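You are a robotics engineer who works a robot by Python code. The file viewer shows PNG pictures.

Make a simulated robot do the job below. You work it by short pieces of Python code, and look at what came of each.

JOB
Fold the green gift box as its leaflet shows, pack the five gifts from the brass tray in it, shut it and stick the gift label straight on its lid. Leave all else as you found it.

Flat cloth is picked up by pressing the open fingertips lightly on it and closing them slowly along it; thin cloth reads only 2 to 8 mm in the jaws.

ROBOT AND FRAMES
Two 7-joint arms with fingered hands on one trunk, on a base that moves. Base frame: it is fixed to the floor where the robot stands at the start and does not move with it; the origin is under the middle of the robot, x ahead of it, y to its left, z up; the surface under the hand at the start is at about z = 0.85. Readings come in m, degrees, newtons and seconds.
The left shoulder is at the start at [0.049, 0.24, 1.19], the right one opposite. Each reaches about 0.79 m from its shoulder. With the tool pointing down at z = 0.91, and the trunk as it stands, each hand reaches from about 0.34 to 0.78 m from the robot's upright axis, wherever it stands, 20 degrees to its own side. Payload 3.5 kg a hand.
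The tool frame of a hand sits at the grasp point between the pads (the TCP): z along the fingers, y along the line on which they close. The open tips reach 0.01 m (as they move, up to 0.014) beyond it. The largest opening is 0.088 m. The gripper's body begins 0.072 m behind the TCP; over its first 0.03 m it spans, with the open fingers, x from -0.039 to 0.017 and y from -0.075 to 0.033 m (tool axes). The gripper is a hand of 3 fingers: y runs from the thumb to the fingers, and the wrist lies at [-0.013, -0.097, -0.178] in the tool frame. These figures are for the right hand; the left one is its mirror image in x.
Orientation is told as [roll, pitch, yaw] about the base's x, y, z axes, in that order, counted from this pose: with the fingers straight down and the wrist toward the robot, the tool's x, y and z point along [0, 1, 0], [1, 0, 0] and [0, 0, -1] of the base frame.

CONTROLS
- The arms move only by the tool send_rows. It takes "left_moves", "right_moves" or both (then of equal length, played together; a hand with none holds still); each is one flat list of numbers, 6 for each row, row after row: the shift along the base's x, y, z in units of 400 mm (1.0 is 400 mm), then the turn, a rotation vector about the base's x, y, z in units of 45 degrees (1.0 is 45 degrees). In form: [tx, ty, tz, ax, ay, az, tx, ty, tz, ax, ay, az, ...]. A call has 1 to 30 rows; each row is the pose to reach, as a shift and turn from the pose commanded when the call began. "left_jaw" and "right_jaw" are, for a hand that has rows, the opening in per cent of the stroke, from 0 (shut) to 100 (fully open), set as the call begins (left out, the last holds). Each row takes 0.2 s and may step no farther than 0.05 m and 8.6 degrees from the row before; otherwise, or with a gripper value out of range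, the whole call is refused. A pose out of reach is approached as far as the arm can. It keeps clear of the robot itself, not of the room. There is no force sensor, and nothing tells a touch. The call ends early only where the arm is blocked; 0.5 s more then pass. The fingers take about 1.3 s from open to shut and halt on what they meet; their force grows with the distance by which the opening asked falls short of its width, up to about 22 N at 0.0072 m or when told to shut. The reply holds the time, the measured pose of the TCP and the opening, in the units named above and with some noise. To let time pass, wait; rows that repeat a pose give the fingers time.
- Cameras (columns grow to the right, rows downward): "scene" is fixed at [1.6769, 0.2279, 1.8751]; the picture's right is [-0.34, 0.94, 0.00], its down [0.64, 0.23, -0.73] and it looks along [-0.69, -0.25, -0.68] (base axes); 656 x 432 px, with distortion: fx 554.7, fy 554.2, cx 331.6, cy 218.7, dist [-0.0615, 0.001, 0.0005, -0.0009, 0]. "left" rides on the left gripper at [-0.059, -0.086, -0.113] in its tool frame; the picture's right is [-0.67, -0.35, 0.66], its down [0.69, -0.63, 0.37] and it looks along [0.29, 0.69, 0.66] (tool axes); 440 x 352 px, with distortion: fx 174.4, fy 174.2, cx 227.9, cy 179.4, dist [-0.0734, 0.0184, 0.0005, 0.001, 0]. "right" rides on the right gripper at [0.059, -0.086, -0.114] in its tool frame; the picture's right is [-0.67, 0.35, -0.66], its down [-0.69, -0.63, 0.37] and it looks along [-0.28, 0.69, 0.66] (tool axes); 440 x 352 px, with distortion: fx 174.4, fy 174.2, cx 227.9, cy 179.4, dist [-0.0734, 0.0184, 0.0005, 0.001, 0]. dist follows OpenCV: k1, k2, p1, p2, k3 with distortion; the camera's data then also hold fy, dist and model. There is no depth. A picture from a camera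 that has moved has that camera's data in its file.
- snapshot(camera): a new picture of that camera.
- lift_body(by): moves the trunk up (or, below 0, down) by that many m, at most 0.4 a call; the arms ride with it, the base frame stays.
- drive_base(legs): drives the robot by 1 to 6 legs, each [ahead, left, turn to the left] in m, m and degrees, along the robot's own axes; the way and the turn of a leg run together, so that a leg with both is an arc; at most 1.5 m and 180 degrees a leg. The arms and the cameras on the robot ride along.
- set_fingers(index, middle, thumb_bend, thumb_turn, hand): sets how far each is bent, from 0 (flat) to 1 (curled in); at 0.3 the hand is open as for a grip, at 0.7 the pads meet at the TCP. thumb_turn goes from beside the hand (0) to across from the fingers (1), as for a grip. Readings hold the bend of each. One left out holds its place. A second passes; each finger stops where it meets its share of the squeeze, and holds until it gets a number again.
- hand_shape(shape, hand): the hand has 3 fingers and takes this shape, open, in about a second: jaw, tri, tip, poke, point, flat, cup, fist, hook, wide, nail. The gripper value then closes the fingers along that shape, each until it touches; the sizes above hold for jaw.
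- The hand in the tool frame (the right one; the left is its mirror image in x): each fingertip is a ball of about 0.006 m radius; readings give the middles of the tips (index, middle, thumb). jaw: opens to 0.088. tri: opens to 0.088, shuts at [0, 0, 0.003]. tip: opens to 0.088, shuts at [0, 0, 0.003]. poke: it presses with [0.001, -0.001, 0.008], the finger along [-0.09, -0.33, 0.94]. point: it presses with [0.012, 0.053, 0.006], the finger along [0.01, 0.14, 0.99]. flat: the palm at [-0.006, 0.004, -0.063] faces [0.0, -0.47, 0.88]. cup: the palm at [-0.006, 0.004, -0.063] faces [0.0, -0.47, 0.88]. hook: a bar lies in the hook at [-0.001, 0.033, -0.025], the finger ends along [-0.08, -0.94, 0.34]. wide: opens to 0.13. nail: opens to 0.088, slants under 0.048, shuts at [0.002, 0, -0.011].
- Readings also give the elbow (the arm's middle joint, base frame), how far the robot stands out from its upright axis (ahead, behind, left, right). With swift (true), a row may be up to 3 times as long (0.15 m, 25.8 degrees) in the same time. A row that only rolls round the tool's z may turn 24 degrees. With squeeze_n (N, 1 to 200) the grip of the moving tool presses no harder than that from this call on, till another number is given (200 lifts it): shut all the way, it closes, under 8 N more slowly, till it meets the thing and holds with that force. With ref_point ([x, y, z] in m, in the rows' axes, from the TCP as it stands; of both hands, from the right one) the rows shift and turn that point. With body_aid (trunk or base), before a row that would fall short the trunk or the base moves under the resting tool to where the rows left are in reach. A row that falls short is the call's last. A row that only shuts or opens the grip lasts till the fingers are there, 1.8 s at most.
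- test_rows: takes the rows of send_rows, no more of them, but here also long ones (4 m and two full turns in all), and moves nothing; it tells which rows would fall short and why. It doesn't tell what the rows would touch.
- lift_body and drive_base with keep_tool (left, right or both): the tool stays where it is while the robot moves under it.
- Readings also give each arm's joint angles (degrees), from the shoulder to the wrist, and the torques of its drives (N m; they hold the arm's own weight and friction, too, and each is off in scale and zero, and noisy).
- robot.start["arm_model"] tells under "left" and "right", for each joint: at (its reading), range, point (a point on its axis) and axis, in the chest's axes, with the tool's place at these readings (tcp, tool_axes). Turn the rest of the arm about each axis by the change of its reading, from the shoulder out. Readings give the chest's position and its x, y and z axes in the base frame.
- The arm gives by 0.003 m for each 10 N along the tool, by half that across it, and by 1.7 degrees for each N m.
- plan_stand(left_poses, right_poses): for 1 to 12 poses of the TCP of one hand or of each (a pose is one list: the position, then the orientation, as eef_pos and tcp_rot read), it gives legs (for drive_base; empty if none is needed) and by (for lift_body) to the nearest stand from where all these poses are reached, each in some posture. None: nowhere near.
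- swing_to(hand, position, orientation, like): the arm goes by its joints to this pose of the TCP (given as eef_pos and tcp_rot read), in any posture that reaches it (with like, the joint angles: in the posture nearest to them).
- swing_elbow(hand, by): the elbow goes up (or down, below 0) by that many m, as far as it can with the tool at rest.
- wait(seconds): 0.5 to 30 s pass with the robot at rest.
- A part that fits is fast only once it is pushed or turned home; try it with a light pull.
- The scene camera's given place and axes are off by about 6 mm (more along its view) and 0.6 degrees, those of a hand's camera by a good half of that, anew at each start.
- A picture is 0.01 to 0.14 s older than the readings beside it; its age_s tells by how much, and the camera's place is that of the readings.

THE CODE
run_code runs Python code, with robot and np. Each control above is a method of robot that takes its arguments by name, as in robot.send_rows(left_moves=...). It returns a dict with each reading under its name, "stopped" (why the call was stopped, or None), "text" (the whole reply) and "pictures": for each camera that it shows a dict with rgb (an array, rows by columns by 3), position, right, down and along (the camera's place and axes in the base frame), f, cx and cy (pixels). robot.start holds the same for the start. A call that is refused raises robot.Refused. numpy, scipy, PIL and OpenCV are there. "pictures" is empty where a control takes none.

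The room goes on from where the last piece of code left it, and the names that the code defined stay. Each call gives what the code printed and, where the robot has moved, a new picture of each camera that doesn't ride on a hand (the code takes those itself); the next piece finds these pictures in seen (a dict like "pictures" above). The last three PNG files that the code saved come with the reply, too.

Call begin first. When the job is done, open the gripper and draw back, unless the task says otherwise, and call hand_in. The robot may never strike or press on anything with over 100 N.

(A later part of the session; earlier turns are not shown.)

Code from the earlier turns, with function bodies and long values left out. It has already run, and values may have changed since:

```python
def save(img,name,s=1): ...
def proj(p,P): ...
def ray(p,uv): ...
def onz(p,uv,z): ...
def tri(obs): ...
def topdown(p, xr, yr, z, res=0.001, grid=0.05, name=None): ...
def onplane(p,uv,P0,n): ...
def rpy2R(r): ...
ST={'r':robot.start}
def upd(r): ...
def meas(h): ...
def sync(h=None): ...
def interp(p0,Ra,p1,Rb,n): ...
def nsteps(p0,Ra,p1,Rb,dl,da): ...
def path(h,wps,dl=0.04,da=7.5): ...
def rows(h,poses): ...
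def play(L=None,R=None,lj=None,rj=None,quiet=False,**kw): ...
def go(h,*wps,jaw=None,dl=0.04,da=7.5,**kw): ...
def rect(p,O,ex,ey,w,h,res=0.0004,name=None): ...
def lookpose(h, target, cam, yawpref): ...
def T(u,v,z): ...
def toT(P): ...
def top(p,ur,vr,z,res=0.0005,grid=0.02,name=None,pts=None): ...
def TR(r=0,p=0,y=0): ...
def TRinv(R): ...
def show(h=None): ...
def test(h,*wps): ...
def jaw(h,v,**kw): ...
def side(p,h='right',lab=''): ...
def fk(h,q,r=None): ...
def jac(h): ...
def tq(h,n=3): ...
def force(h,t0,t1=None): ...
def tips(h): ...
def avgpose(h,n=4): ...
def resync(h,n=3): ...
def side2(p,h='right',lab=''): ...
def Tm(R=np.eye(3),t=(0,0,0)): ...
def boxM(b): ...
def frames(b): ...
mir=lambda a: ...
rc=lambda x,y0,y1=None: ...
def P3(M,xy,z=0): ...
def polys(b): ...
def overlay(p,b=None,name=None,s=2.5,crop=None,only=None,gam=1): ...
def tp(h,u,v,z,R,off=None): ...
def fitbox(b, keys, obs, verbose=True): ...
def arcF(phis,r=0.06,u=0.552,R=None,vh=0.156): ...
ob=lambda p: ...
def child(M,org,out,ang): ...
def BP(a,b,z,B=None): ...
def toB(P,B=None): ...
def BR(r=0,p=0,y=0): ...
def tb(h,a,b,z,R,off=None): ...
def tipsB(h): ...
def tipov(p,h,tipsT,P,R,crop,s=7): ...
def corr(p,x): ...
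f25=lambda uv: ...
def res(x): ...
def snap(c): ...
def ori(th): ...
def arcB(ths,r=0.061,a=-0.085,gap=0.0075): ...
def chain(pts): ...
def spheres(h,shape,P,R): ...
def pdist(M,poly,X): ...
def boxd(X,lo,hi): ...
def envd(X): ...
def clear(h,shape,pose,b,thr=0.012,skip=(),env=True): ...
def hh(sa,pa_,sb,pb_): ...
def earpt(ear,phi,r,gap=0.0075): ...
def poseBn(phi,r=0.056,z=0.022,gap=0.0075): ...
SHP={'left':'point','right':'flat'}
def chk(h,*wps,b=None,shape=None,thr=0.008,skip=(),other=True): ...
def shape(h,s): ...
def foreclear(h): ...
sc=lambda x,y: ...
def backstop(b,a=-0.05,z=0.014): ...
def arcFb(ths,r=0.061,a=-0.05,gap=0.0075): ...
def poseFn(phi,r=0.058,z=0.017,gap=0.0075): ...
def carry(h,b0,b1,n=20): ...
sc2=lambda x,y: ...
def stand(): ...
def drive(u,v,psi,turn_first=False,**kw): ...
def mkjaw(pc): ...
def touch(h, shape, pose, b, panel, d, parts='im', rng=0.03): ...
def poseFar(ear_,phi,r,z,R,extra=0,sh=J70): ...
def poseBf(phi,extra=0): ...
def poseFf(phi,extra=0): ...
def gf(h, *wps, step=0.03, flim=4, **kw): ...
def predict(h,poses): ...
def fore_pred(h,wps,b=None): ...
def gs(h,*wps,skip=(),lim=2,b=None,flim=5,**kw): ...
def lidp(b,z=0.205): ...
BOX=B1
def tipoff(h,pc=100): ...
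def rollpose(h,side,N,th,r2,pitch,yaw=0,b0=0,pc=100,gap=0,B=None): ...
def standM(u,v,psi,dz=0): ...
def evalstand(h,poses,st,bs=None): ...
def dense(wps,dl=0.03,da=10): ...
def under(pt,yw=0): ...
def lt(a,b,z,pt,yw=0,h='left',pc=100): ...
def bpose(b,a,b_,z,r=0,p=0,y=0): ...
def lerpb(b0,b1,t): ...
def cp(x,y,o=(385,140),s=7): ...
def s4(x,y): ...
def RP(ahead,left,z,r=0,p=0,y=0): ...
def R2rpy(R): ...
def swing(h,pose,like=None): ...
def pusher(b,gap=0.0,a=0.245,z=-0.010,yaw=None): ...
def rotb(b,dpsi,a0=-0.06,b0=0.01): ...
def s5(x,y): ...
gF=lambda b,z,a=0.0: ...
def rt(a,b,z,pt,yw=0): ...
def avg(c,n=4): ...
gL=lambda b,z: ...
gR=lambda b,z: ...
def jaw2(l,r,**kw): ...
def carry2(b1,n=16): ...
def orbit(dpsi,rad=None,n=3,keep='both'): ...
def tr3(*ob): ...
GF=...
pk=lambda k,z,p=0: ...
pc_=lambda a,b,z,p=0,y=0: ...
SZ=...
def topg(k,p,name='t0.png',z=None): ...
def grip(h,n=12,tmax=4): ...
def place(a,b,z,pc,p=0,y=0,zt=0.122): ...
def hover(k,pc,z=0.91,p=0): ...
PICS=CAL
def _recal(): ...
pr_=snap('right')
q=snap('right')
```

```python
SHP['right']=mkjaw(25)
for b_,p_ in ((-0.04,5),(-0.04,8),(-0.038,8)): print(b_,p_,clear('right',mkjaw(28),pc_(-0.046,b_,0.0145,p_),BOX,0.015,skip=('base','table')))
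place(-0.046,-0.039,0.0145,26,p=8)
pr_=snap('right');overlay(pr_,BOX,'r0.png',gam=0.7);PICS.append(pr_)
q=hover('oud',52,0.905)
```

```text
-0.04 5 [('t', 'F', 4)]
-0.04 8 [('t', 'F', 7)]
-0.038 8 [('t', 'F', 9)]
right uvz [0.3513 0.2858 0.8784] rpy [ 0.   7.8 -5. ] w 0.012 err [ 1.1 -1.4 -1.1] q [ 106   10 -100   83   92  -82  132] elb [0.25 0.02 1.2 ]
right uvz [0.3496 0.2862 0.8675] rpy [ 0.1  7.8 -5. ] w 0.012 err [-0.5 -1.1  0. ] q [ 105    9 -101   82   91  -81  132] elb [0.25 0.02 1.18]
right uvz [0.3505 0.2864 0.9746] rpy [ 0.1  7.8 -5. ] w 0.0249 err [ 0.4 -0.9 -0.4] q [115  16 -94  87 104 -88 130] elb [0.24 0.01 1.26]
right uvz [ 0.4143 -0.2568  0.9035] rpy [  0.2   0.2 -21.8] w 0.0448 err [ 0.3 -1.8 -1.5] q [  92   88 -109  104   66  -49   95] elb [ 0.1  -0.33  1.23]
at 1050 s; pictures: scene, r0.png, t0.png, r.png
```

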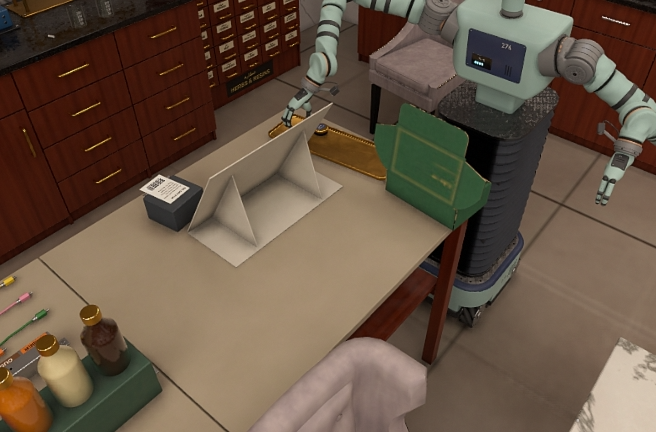

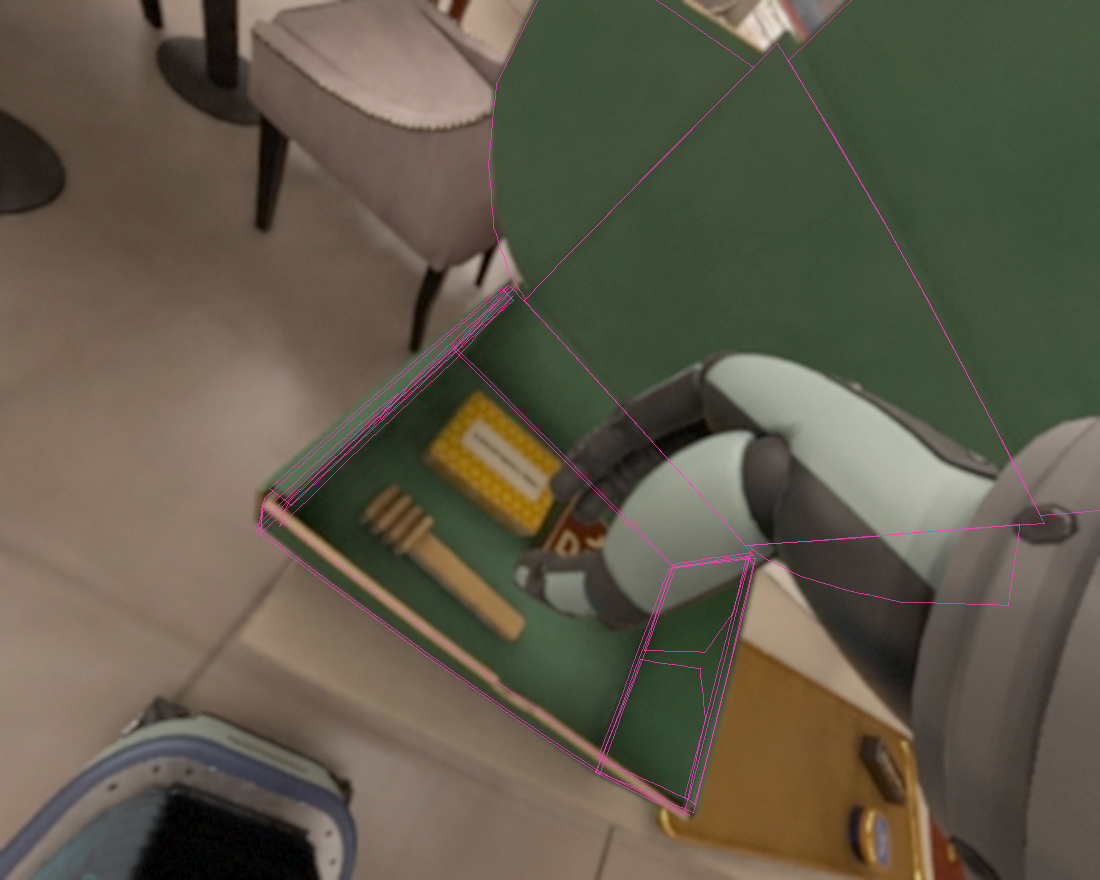

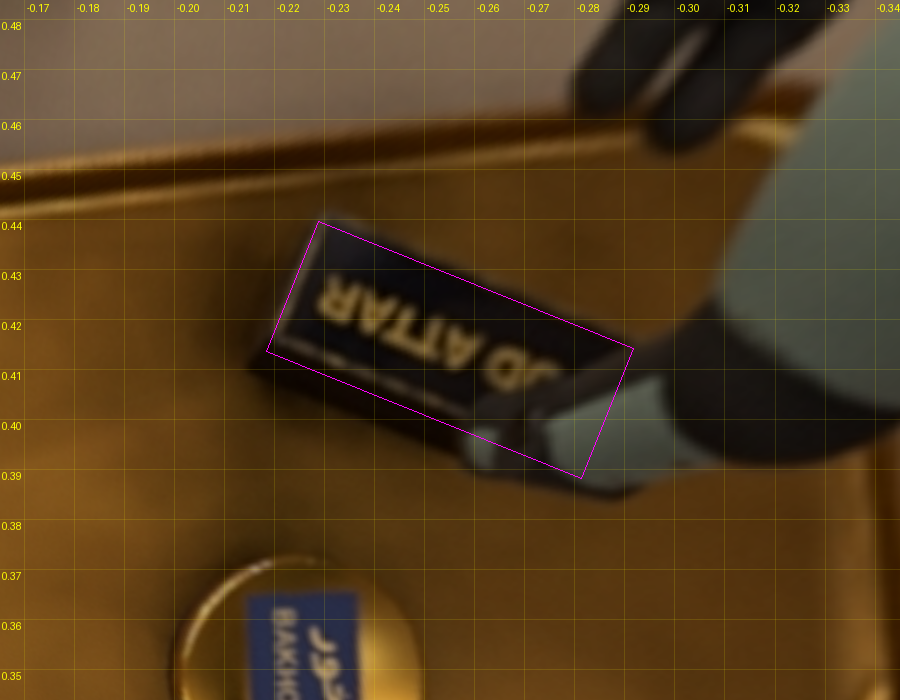

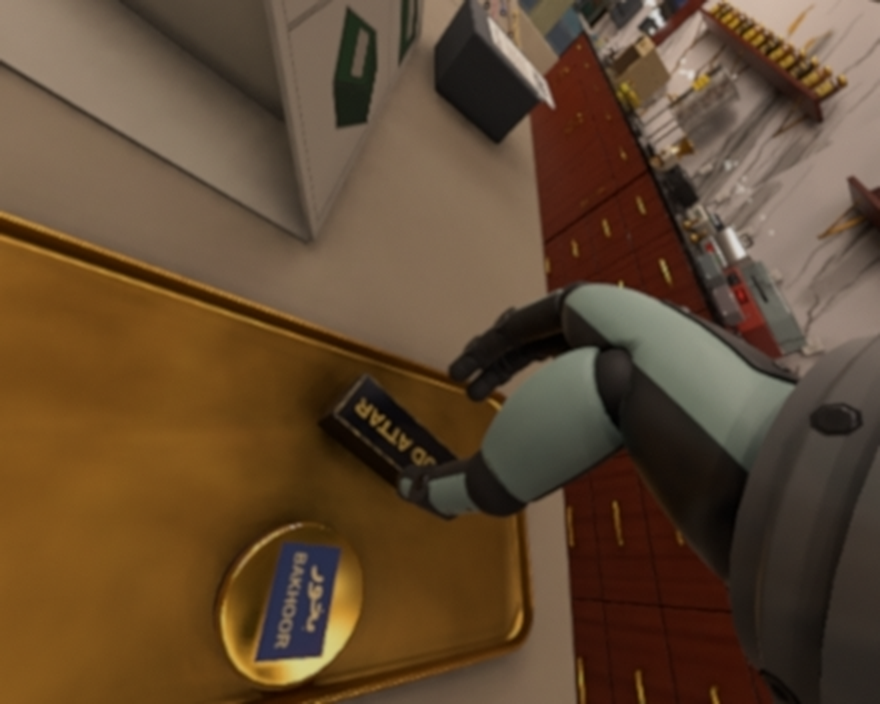

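```python
go('right',pk('oud',0.885,6),dl=0.012,quiet=True);go('right',pk('oud',0.868,6),dl=0.006)
grip('right',10)
go('right',pk('oud',0.885,6),dl=0.006,quiet=True)
gs('right',pk('oud',0.92,6),(T(0.355,-0.10,0.965),TR(0,6,-5)),(T(0.345,0.03,0.975),TR(0,6,-4)),dl=0.025,skip=('tray',))
q=snap('right');save(q['rgb'],'r.png',2);print(ST['r']['right_fingertips'])
SHP['right']=mkjaw(32)
for b_,p_ in ((-0.043,8),(-0.044,10)): print(b_,p_,clear('right',mkjaw(42),pc_(0.06,b_,0.0165,p_),BOX,0.015,skip=('base','table')))
```

```text
right uvz [ 0.4161 -0.2558  0.8673] rpy [  0.    6.1 -21.7] w 0.0448 err [ 2.1 -0.8 -0.7] q [  89   83 -110   98   73  -46   88] elb [ 0.12 -0.32  1.22]
grip 0.0246 [[0.0055, 0.017, 0.0033], [-0.0094, 0.0164, 0.0032], [0.0001, -0.0189, 0.0015]]
right uvz [0.3438 0.0306 0.9746] rpy [ 0.1  6.1 -3.9] w 0.0242 err [-1.2  0.6 -0.4] q [ 111   63 -105  126   86  -76  121] elb [ 0.19 -0.23  1.28]
[[0.0055, 0.017, 0.0033], [-0.0094, 0.0164, 0.0032], [0.0001, -0.0189, 0.0015]]
-0.043 8 [('t', 'F', 2)]
-0.044 10 [('t', 'F', 2)]
at 1060 s; pictures: scene, r.png
```

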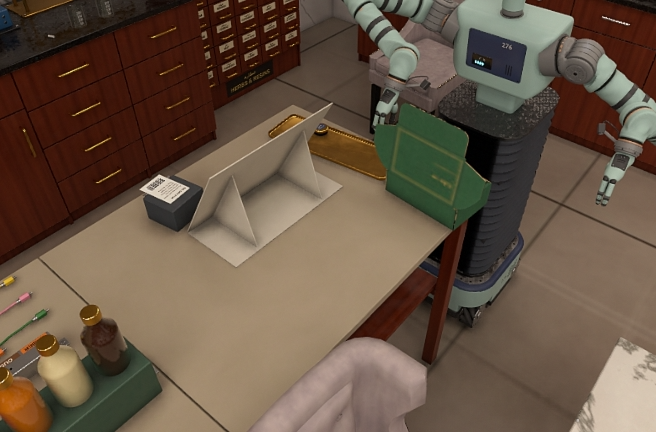

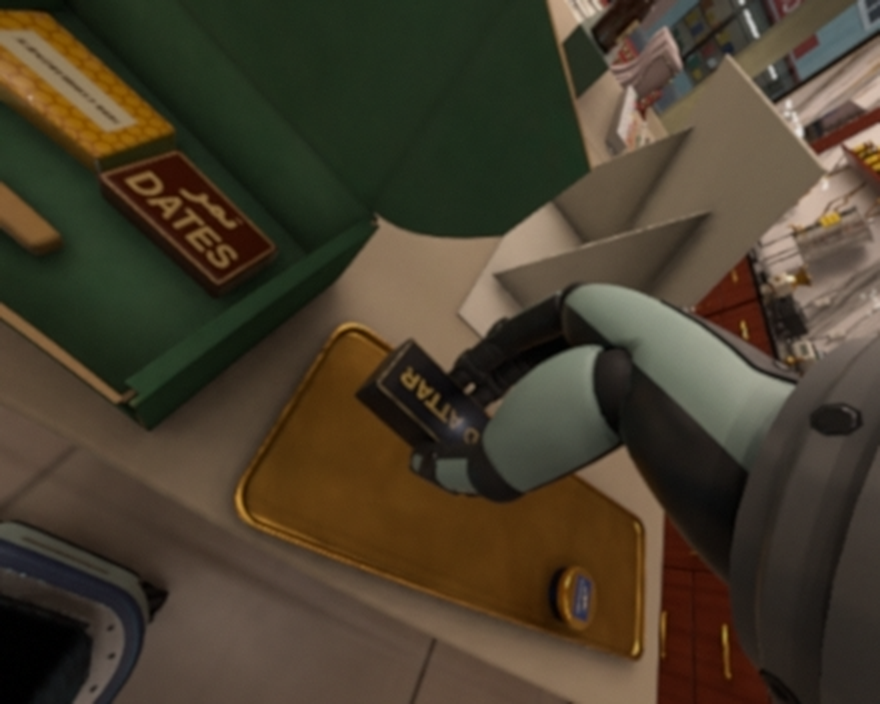

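```python
for px in ((102,178),(176,150),(275,249),(218,286)): print(toB(onz(q,np.array(px)/2-0.5,0.874)).round(4))
for px in ((62,235),(36,250)): print('dip',toB(onz(q,np.array(px)/2-0.5,0.864)).round(4))
for px in ((0,306),(118,400)): print('Ftop',toB(onz(q,np.array(px)/2-0.5,0.927)).round(4))
for px in ((127,380),(352,228)): print('Xinner top',toB(onz(q,np.array(px)/2-0.5,0.928)).round(4))
```

```text
[ 0.0031 -0.0012  0.021 ]
[0.0001 0.0453 0.021 ]
[0.0829 0.0447 0.021 ]
[ 0.0837 -0.0015  0.021 ]
dip [ 0.0177 -0.0345  0.011 ]
dip [ 0.0201 -0.0477  0.011 ]
Ftop [ 0.0701 -0.0802  0.074 ]
Ftop [ 0.1155 -0.0816  0.074 ]
Xinner top [ 0.1119 -0.075   0.075 ]
Xinner top [0.1134 0.0591 0.075 ]
at 1060 s; pictures: none, as the robot has not moved
```

```python
place(0.0595,-0.039,0.0165,42,p=7)
pr_=snap('right');overlay(pr_,BOX,'r0.png',gam=0.7);PICS.append(pr_)
GF['tin']=(0.347,-0.224,55,0.05)
q=hover('tin',76,0.905)
```

```text
near right {('t', 'F'): 7} fore {} [ 0.26 -0.07  1.23]
right uvz [0.3401 0.1806 0.8807] rpy [ 0.1  7.  -5. ] w 0.0241 err [-0.8 -1.5 -0.8] q [ 107   28 -107  106   84  -78  139] elb [ 0.26 -0.07  1.23]
right uvz [0.3415 0.1803 0.8685] rpy [-0.   6.9 -5. ] w 0.0238 err [ 0.5 -1.8 -1. ] q [ 106   27 -107  105   82  -78  139] elb [ 0.26 -0.07  1.22]
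near right {('t', 'F'): 6} fore {} [ 0.24 -0.08  1.29]
right uvz [0.3404 0.1816 0.9752] rpy [ 0.   6.8 -4.9] w 0.0371 err [-0.6 -0.5  0.2] q [ 117   34 -102  110   97  -81  133] elb [ 0.24 -0.09  1.29]
right uvz [ 0.347  -0.2244  0.9037] rpy [ 0.   0.  54.9] w 0.0681 err [ 0.  -0.4 -1.3] q [  87   95 -108   98  155  -41  -60] elb [ 0.06 -0.34  1.23]
at 1072 s; pictures: scene, r0.png, t0.png, r.png
```

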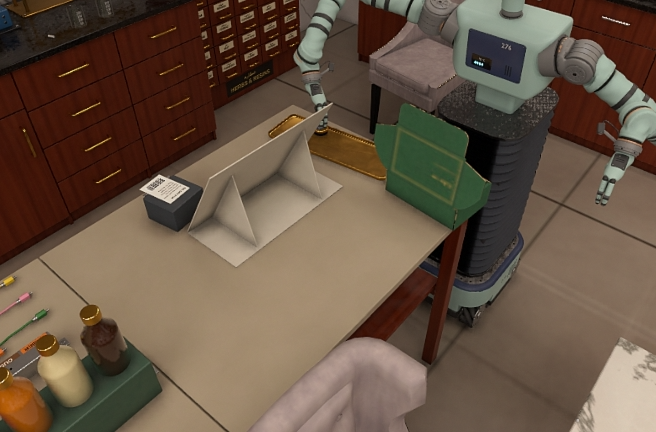

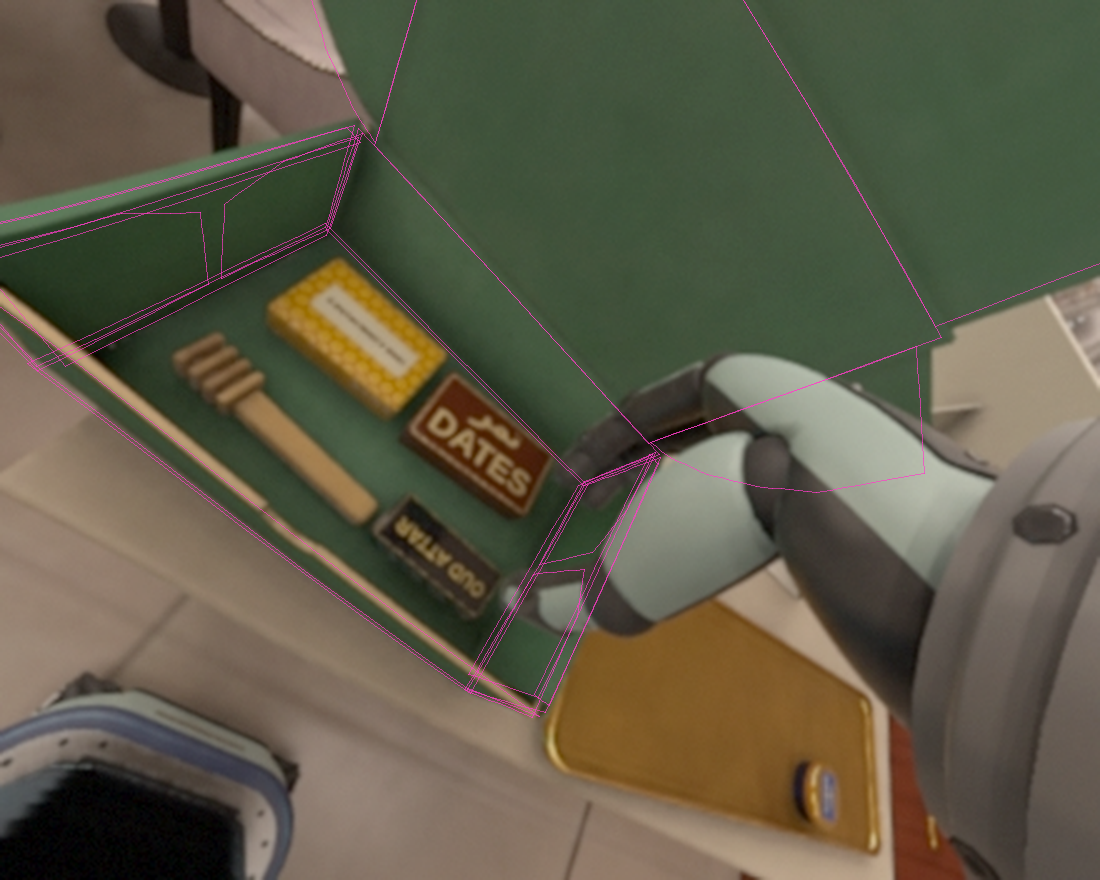

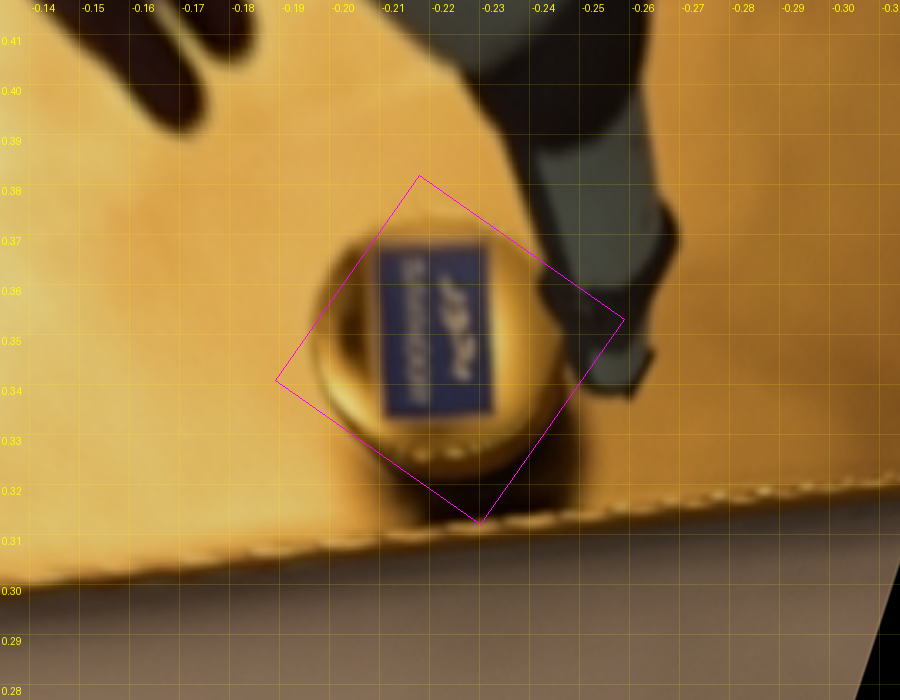

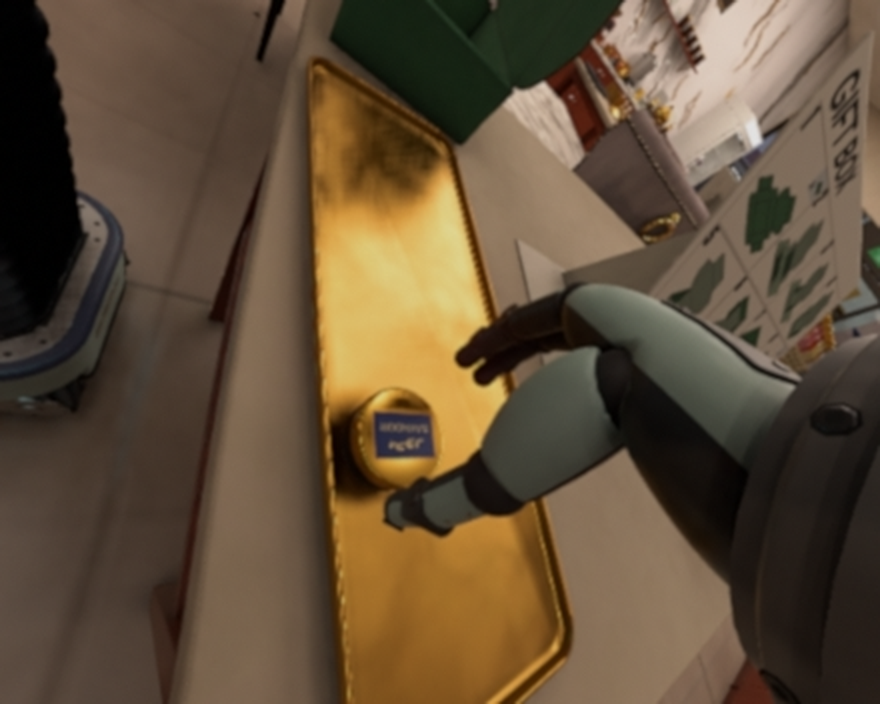

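```python
GF['tin']=(0.3485,-0.2225,68,0.05)
test('right',pk('tin',0.89),pk('tin',0.866))
go('right',pk('tin',0.89),dl=0.012,quiet=True);go('right',pk('tin',0.8665),dl=0.006)
grip('right',10)
go('right',pk('tin',0.885),dl=0.006,quiet=True)
gs('right',pk('tin',0.92),(T(0.355,-0.10,0.965),TR(0,0,25)),(T(0.35,0.03,0.975),TR(0,0,-2)),dl=0.025,skip=('tray',))
q=snap('right');save(q['rgb'],'r.png',2);print(ST['r']['right_fingertips'])
# heights of the two flat boxes from two earlier views
print([ (toB(T(*tr3((PICS[1],a),(PICS[3],b))[0])).round(4)) for a,b in (((279,342),(339,257)),((399,450),(446,355)),((188,398),(269,305)),((326,512),(391,406)),((417,463),(453,373)),((356,528),(407,428)))])
```

```text
every row is in reach
right uvz [ 0.3496 -0.2234  0.8657] rpy [ 0.1  0.1 68.1] w 0.0681 err [ 1.1 -0.9 -0.8] q [ 78  91 -99  92 161 -52 -72] elb [ 0.08 -0.34  1.19]
grip 0.0395 [[0.0047, 0.0251, 0.0031], [-0.0095, 0.0229, 0.0038], [-0.0011, -0.0303, 0.002]]
right uvz [0.3497 0.0278 0.9736] rpy [-0.2  0.2 -1.7] w 0.0397 err [-0.3 -2.2 -1.4] q [ 112   66 -101  131   82  -81  124] elb [ 0.19 -0.24  1.26]
[[0.0054, 0.0249, 0.0038], [-0.0095, 0.0229, 0.0038], [0.0003, -0.0299, 0.0022]]
[array([-0.0667,  0.011 ,  0.0782]), array([-0.0087,  0.0051,  0.0891]), array([-0.0703, -0.0197,  0.0641]), array([-0.0103, -0.0252,  0.0807]), array([-0.0009,  0.0172,  0.0686]), array([ 0.0008, -0.0126,  0.052 ])]
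at 1082 s; pictures: scene, r.png
```

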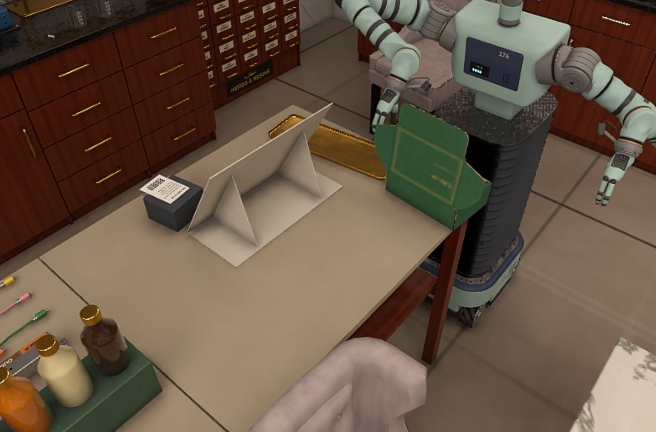

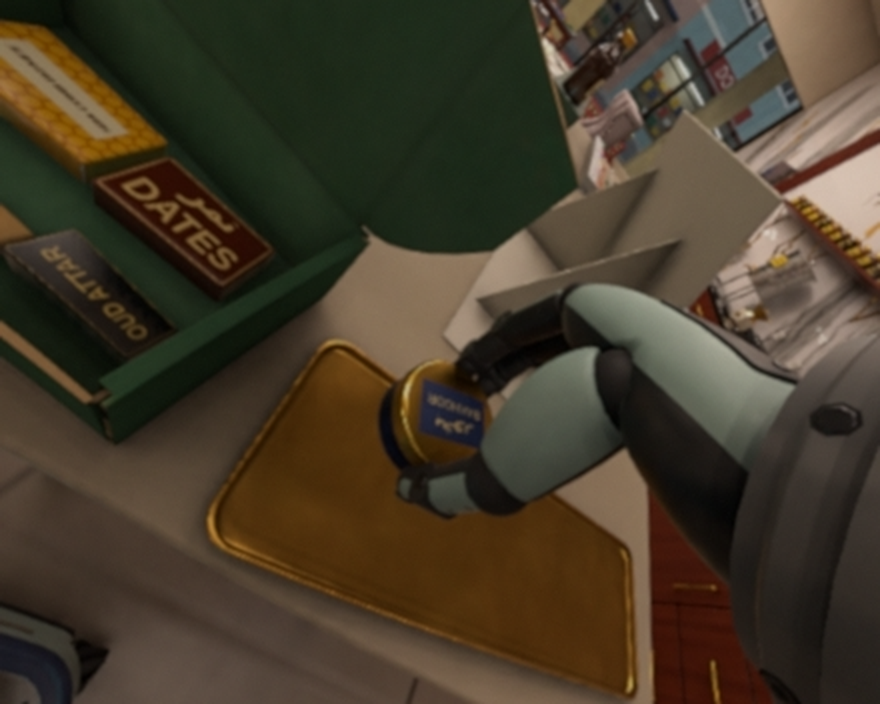

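```python
for a,b in (((97,182),(407,428)),((168,157),(453,373)),((274,250),(553,454)),((217,292),(515,513)),((165,143),(446,355)),((83,165),(391,406))):
    X,e=tr3((q,np.array(a)*1.25),(PICS[3],b));print(toB(T(*X)).round(4),round(e,1))
```

```text
[0.0013 0.0048 0.0178] 0.5
[-0.0027  0.0489  0.0219] 0.9
[0.0783 0.0607 0.0196] 0.7
[0.0821 0.0136 0.0104] 1.4
[-0.0131  0.0553  0.0211] 0.9
[-0.0131  0.0092  0.0139] 1.3
at 1082 s; pictures: none, as the robot has not moved
```

```python
SHP['right']=mkjaw(52)
place(0.04,0.024,0.036,66)
gs('right',pc_(0.03,-0.04,0.125,8))
pr_=snap('right');overlay(pr_,BOX,'r0.png',gam=0.7);PICS.append(pr_)
overlay(snap('scene'),BOX,'o.png',s=4,crop=(260,70,560,340))
```

```text
near right {('m', 'L'): 5} fore {} [ 0.26 -0.06  1.21]
right uvz [0.4051 0.1957 0.8995] rpy [-0.   0.1 -5. ] w 0.0398 err [-0.4 -0.4 -1.5] q [ 108   28 -100   98   83  -84  133] elb [ 0.27 -0.07  1.21]
right uvz [0.4049 0.1961 0.8871] rpy [ 0.1  0.1 -5. ] w 0.0399 err [-0.5 -0.  -1.9] q [ 107   27 -101   97   82  -83  133] elb [ 0.27 -0.06  1.2 ]
near right {('m', 'B'): 8, ('m', 'L'): 5} fore {} [ 0.25 -0.07  1.26]
right uvz [0.3814 0.197  0.9737] rpy [ 0.1 -0.1 -5. ] w 0.0575 err [-0.1 -1.1 -1.3] q [117  32 -98 105  94 -88 134] elb [ 0.25 -0.08  1.26]
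right uvz [0.3424 0.2105 0.9775] rpy [ 0.   7.8 -4.9] w 0.0575 err [-0.1 -1.1 -0.5] q [119  32 -95 106 104 -88 133] elb [ 0.25 -0.07  1.27]
at 1091 s; pictures: scene, r0.png, o.png
```

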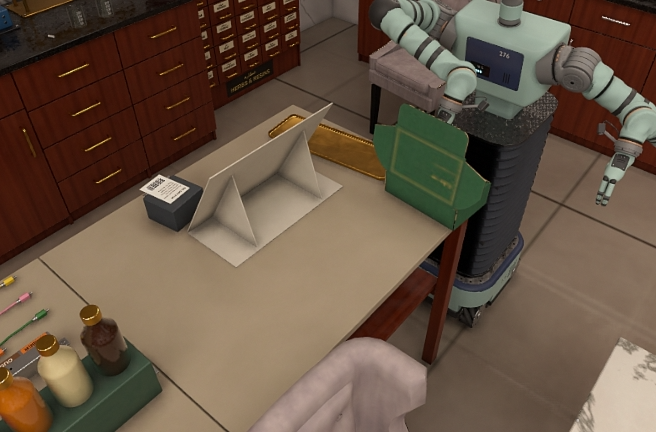

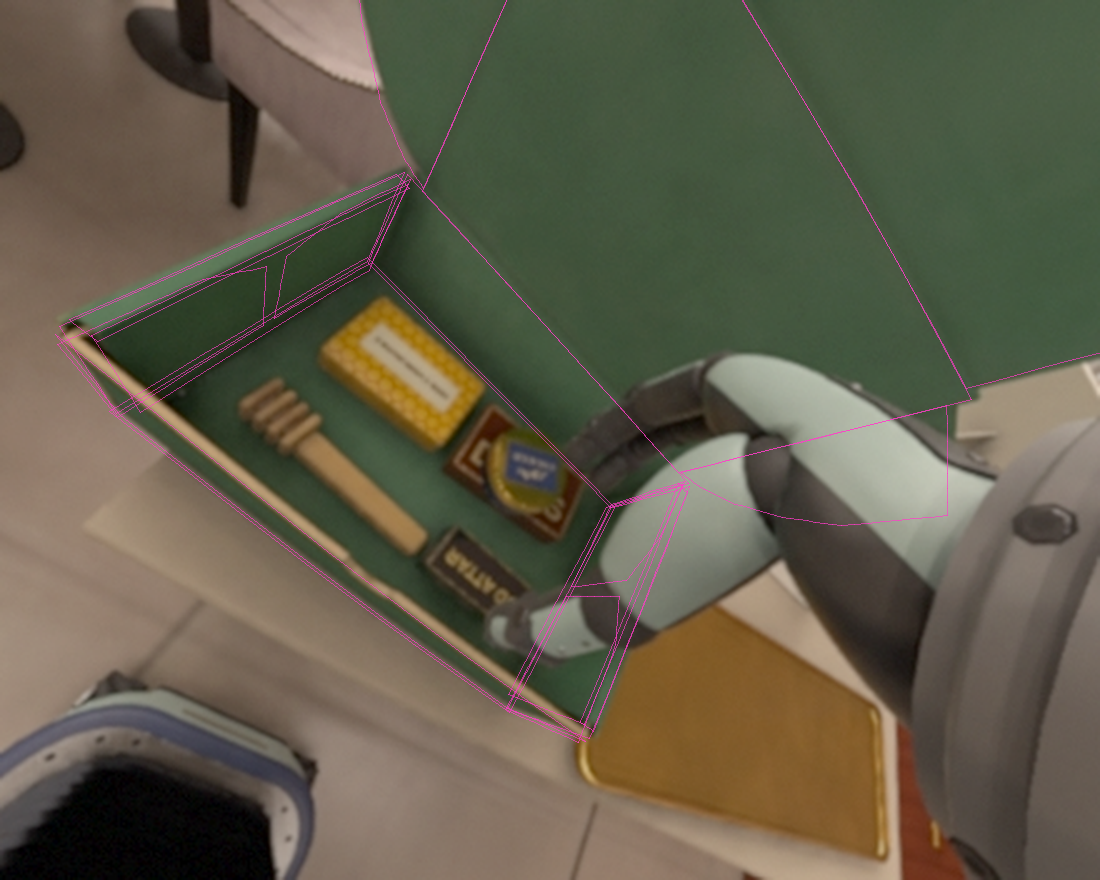

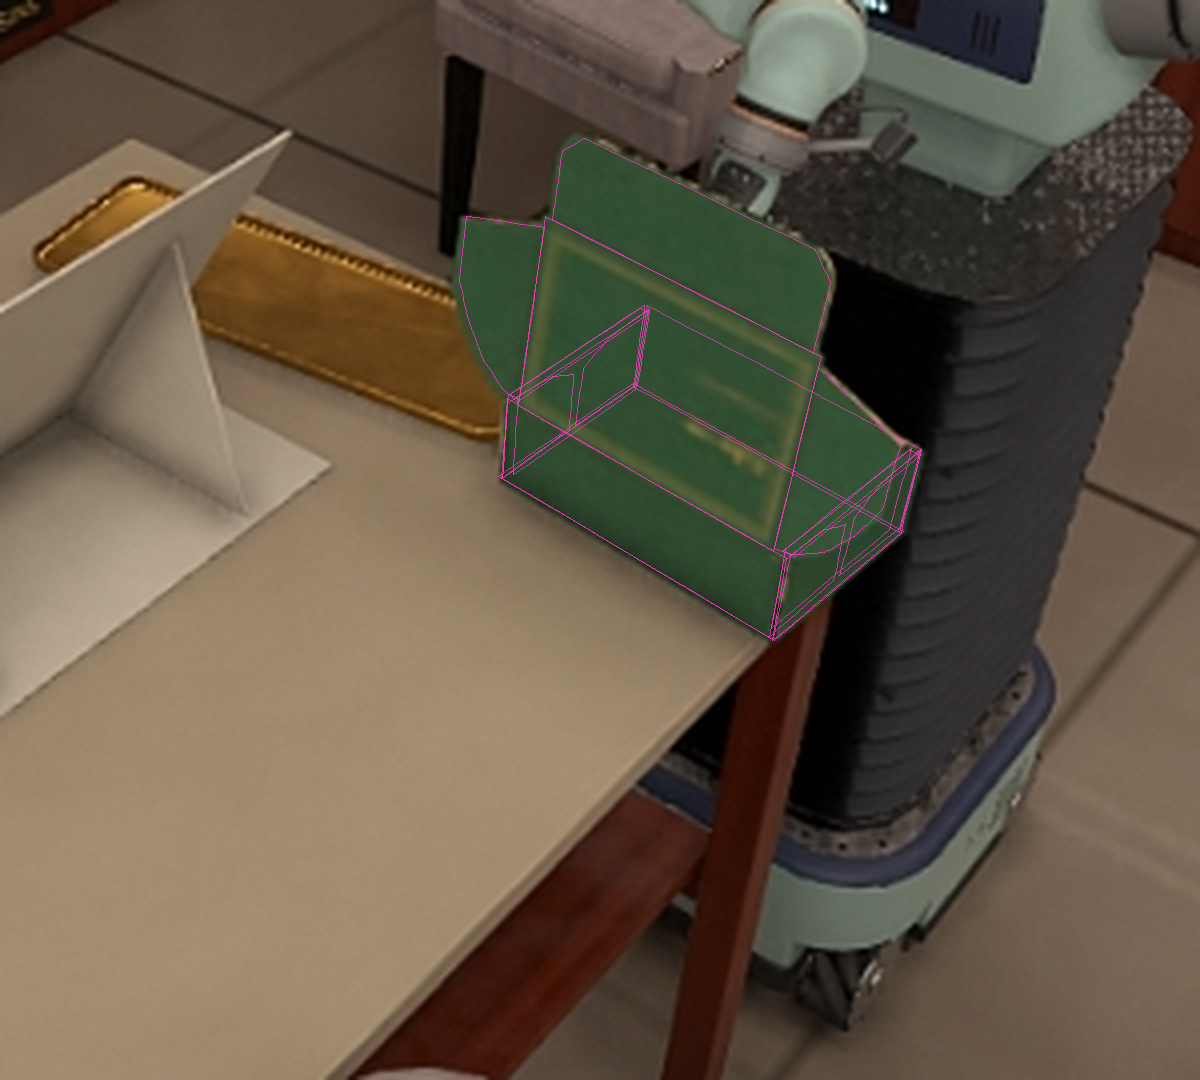

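```python
gs('right',pc_(0.12,-0.08,0.14,0),(T(0.25,-0.05,1.02),TR(0,0,10)))
q=toT(BP(0,-0.52,0));drive(q[0],q[1],BOX['yaw']-270)
jaw2(100,100);SHP['left']=SHP['right']='jaw'
def mir(h,a,b,z,r=0,p=0,y=0):
    # pose given for the right hand (y: yaw toward the middle), mirrored for the left
    s=1 if h=='right' else -1
    return (BP(s*a,b,z),BR(0,0,90+s*y)@rpy2R([0,0,0]).T@rpy2R([s*r,p,0]))
print(TRinv(mir('right',0,0,0,0,-20,10)[1]),TRinv(pc_(0,0,0,-20,10)[1]))
for h in ('left','right'):
    w=[mir(h,0.2,-0.13,0.16,0,-15,15)];print(chk(h,*w),fore_pred(h,w));test(h,*w)
```

```text
right uvz [0.2769 0.0533 1.0047] rpy [0.  0.4 1.1] w 0.0575 err [ 26.9 103.3 -15.3] q [ 138   61 -118  144   85  -72  136] elb [ 0.16 -0.2   1.35]
drive None [-0.138  0.287 -5.1  ]
left uvz [0.2526 0.7178 0.9813] rpy [ 0.2 -0.2  3.1] w 0.0438 err [0. 0. 0.] q [ -13   62   44  130   99 -104   56] elb [-0.09  0.8   1.02]
right uvz [0.2361 0.1366 1.005 ] rpy [-0.   0.2 -3.9] w 0.0575 err [0. 0. 0.] q [ 138   61 -118  144   85  -72  136] elb [ 0.1  -0.1   1.35]
[ -0. -20.   5.] [  0. -20.   5.]
{} ({}, array([0.09, 0.77, 1.05]), array([  35.,   69.,  -13.,  152.,   80., -103.,   90.]))
left hand would fall short: row 2, 3 (row 2: joint 1, 4 at its end (1 is at the shoulder); short by 0.015 m and 1.0 degrees; the last pose is in reach with the trunk moved by 0.05 m; with body_aid the robot looks for a place from which the rows are in reach)
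{} ({}, array([-0.02, -0.22,  1.28]), array([ 130.,   95., -126.,  154.,   50.,  -61.,  109.]))
right hand would fall short: row 1, 2 (row 1: joint 4 at its end (1 is at the shoulder); short by 0.041 m and 10.0 degrees; the last pose is in reach with the trunk moved by 0.05 m; with body_aid the robot looks for a place from which the rows are in reach)
at 1102 s; pictures: scene
```

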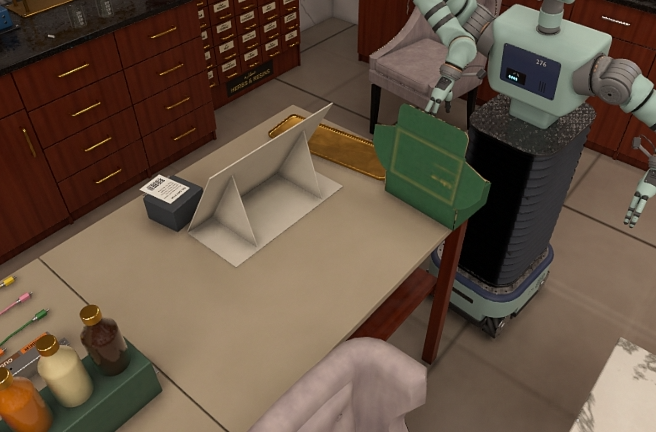

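```python
go('right',(T(0.27,0.02,1.02),TR(0,0,10)),quiet=False)
upd(robot.lift_body(by=0.14));sync();show();print(ST['r']['chest position'],ST['r']['trunk travel left (down, up)'])
for h in ('left','right'):
    swing(h,mir(h,0.30,-0.12,0.24,0,-10,30),[40,55,-25,120,70,-95,60])
pl_=avg('left',3);pr_=avg('right',3)
overlay(pl_,BOX,'l.png',gam=0.7);overlay(pr_,BOX,'r.png',gam=0.7)
```

```text
right uvz [0.2684 0.0172 1.0191] rpy [ 0.1  0.  10.1] w 0.088 err [-1.6 -2.8 -0.9] q [ 134   93 -124  137   85  -55   77] elb [-0.01 -0.21  1.29]
left uvz [0.2539 0.7183 1.1197] rpy [ 0.1 -0.5  3. ] w 0.0831 err [0. 0. 0.] q [-28  83  34 123  92 -77  54] elb [-0.11  0.82  1.27]
right uvz [0.2691 0.0178 1.1592] rpy [ 0.  0. 10.] w 0.088 err [0. 0. 0.] q [ 92  88 -85 129  89 -64  73] elb [-0.01 -0.22  1.38]
[-0.0517, 0.3236, 1.2799] [-0.356, 0.098]
None
left uvz [0.2909 0.5463 1.0934] rpy [ -0.2  -9.9 -35. ] w 0.0831 err [0. 0. 0.] q [  6  76  -3 128  88 -63  29] elb [-0.03  0.81  1.21]
None
right uvz [ 0.239  -0.0493  1.0942] rpy [  0.1 -10.   24.9] w 0.088 err [0. 0. 0.] q [  7  77  -4 127  88 -61  28] elb [-0.12 -0.25  1.21]
at 1110 s; pictures: scene, l.png, r.png
```

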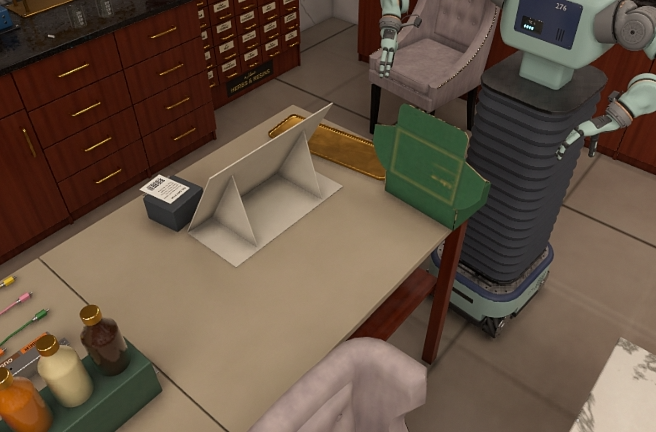

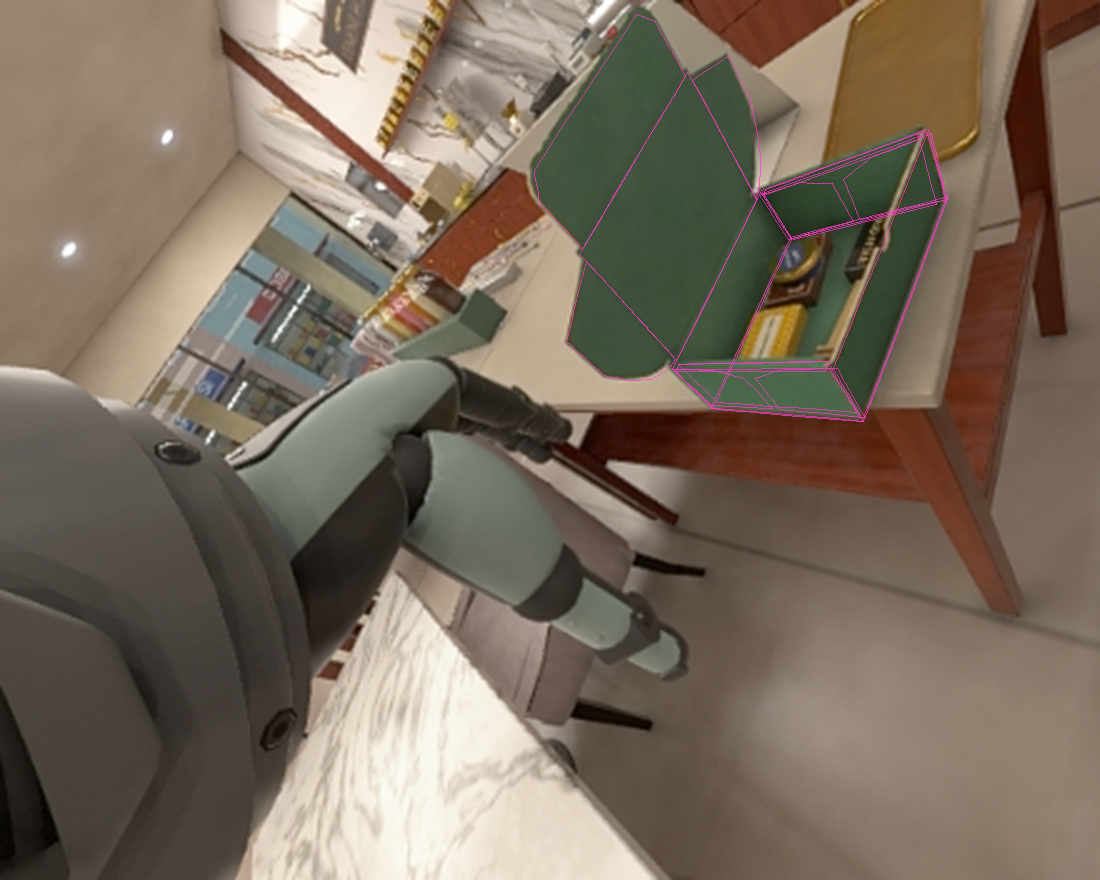

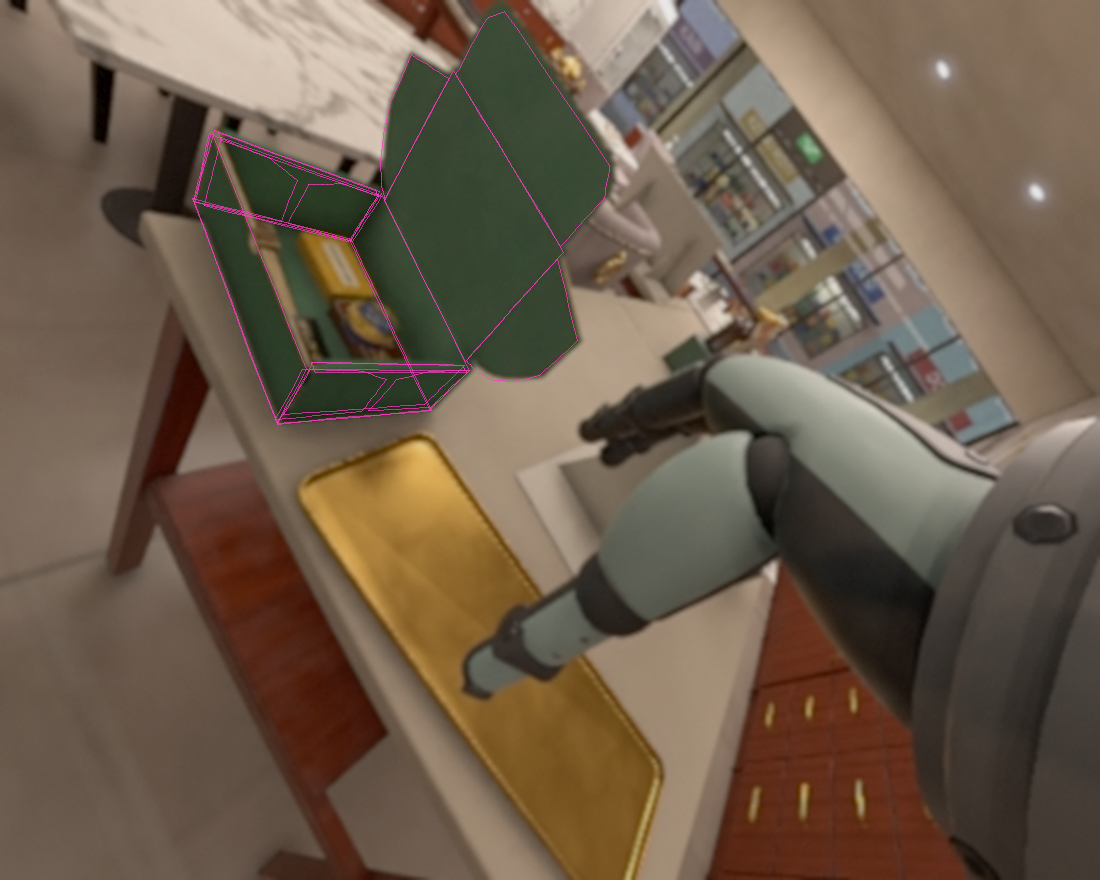

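```python
VA=[pl_,pr_]
def both(*specs,dl=0.03,da=7.5,**kw):
    L=path('left',[mir('left',*s) for s in specs],dl,da);R=path('right',[mir('right',*s) for s in specs],dl,da)
    n=max(len(L),len(R));idx=lambda P:[P[min(len(P)-1,int(round((i+1)*len(P)/n))-1)] if int(round((i+1)*len(P)/n))>0 else P[0] for i in range(n)]
    return play(L=idx(L),R=idx(R),**kw)
def chk2(*specs,**kw):
    for h in ('left','right'):
        w=[mir(h,*s) for s in specs];print(h,chk(h,*w,**kw),fore_pred(h,w))
s_=(0.20,-0.03,0.17,0,-12,28);chk2(s_);both(s_)
pl_=avg('left',3);pr_=avg('right',3);VA+=[pl_,pr_]
overlay(pl_,BOX,'l.png',s=4.5,crop=(170,0,440,230),gam=0.6);overlay(pr_,BOX,'r.png',s=4.5,crop=(10,0,280,230),gam=0.6)
```

```text
left {} ({}, array([0.07, 0.72, 1.12]), array([ 28.,  50., -27., 113.,  63., -68.,  37.]))
right {} ({}, array([-0.01, -0.18,  1.12]), array([ 28.,  50., -27., 112.,  63., -68.,  37.]))
left uvz [0.3744 0.4425 1.0223] rpy [  0.3 -11.9 -32.9] w 0.0831 err [ 1.9  2.6 -0.7] q [ 28  50 -27 113  63 -68  38] elb [0.07 0.72 1.12]
right uvz [0.3381 0.0396 1.0211] rpy [ -0.1 -12.   23.1] w 0.088 err [ 0.4 -1.8 -1.9] q [ 28  51 -27 112  64 -68  36] elb [-0.01 -0.18  1.12]
at 1112 s; pictures: scene, l.png, r.png
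```

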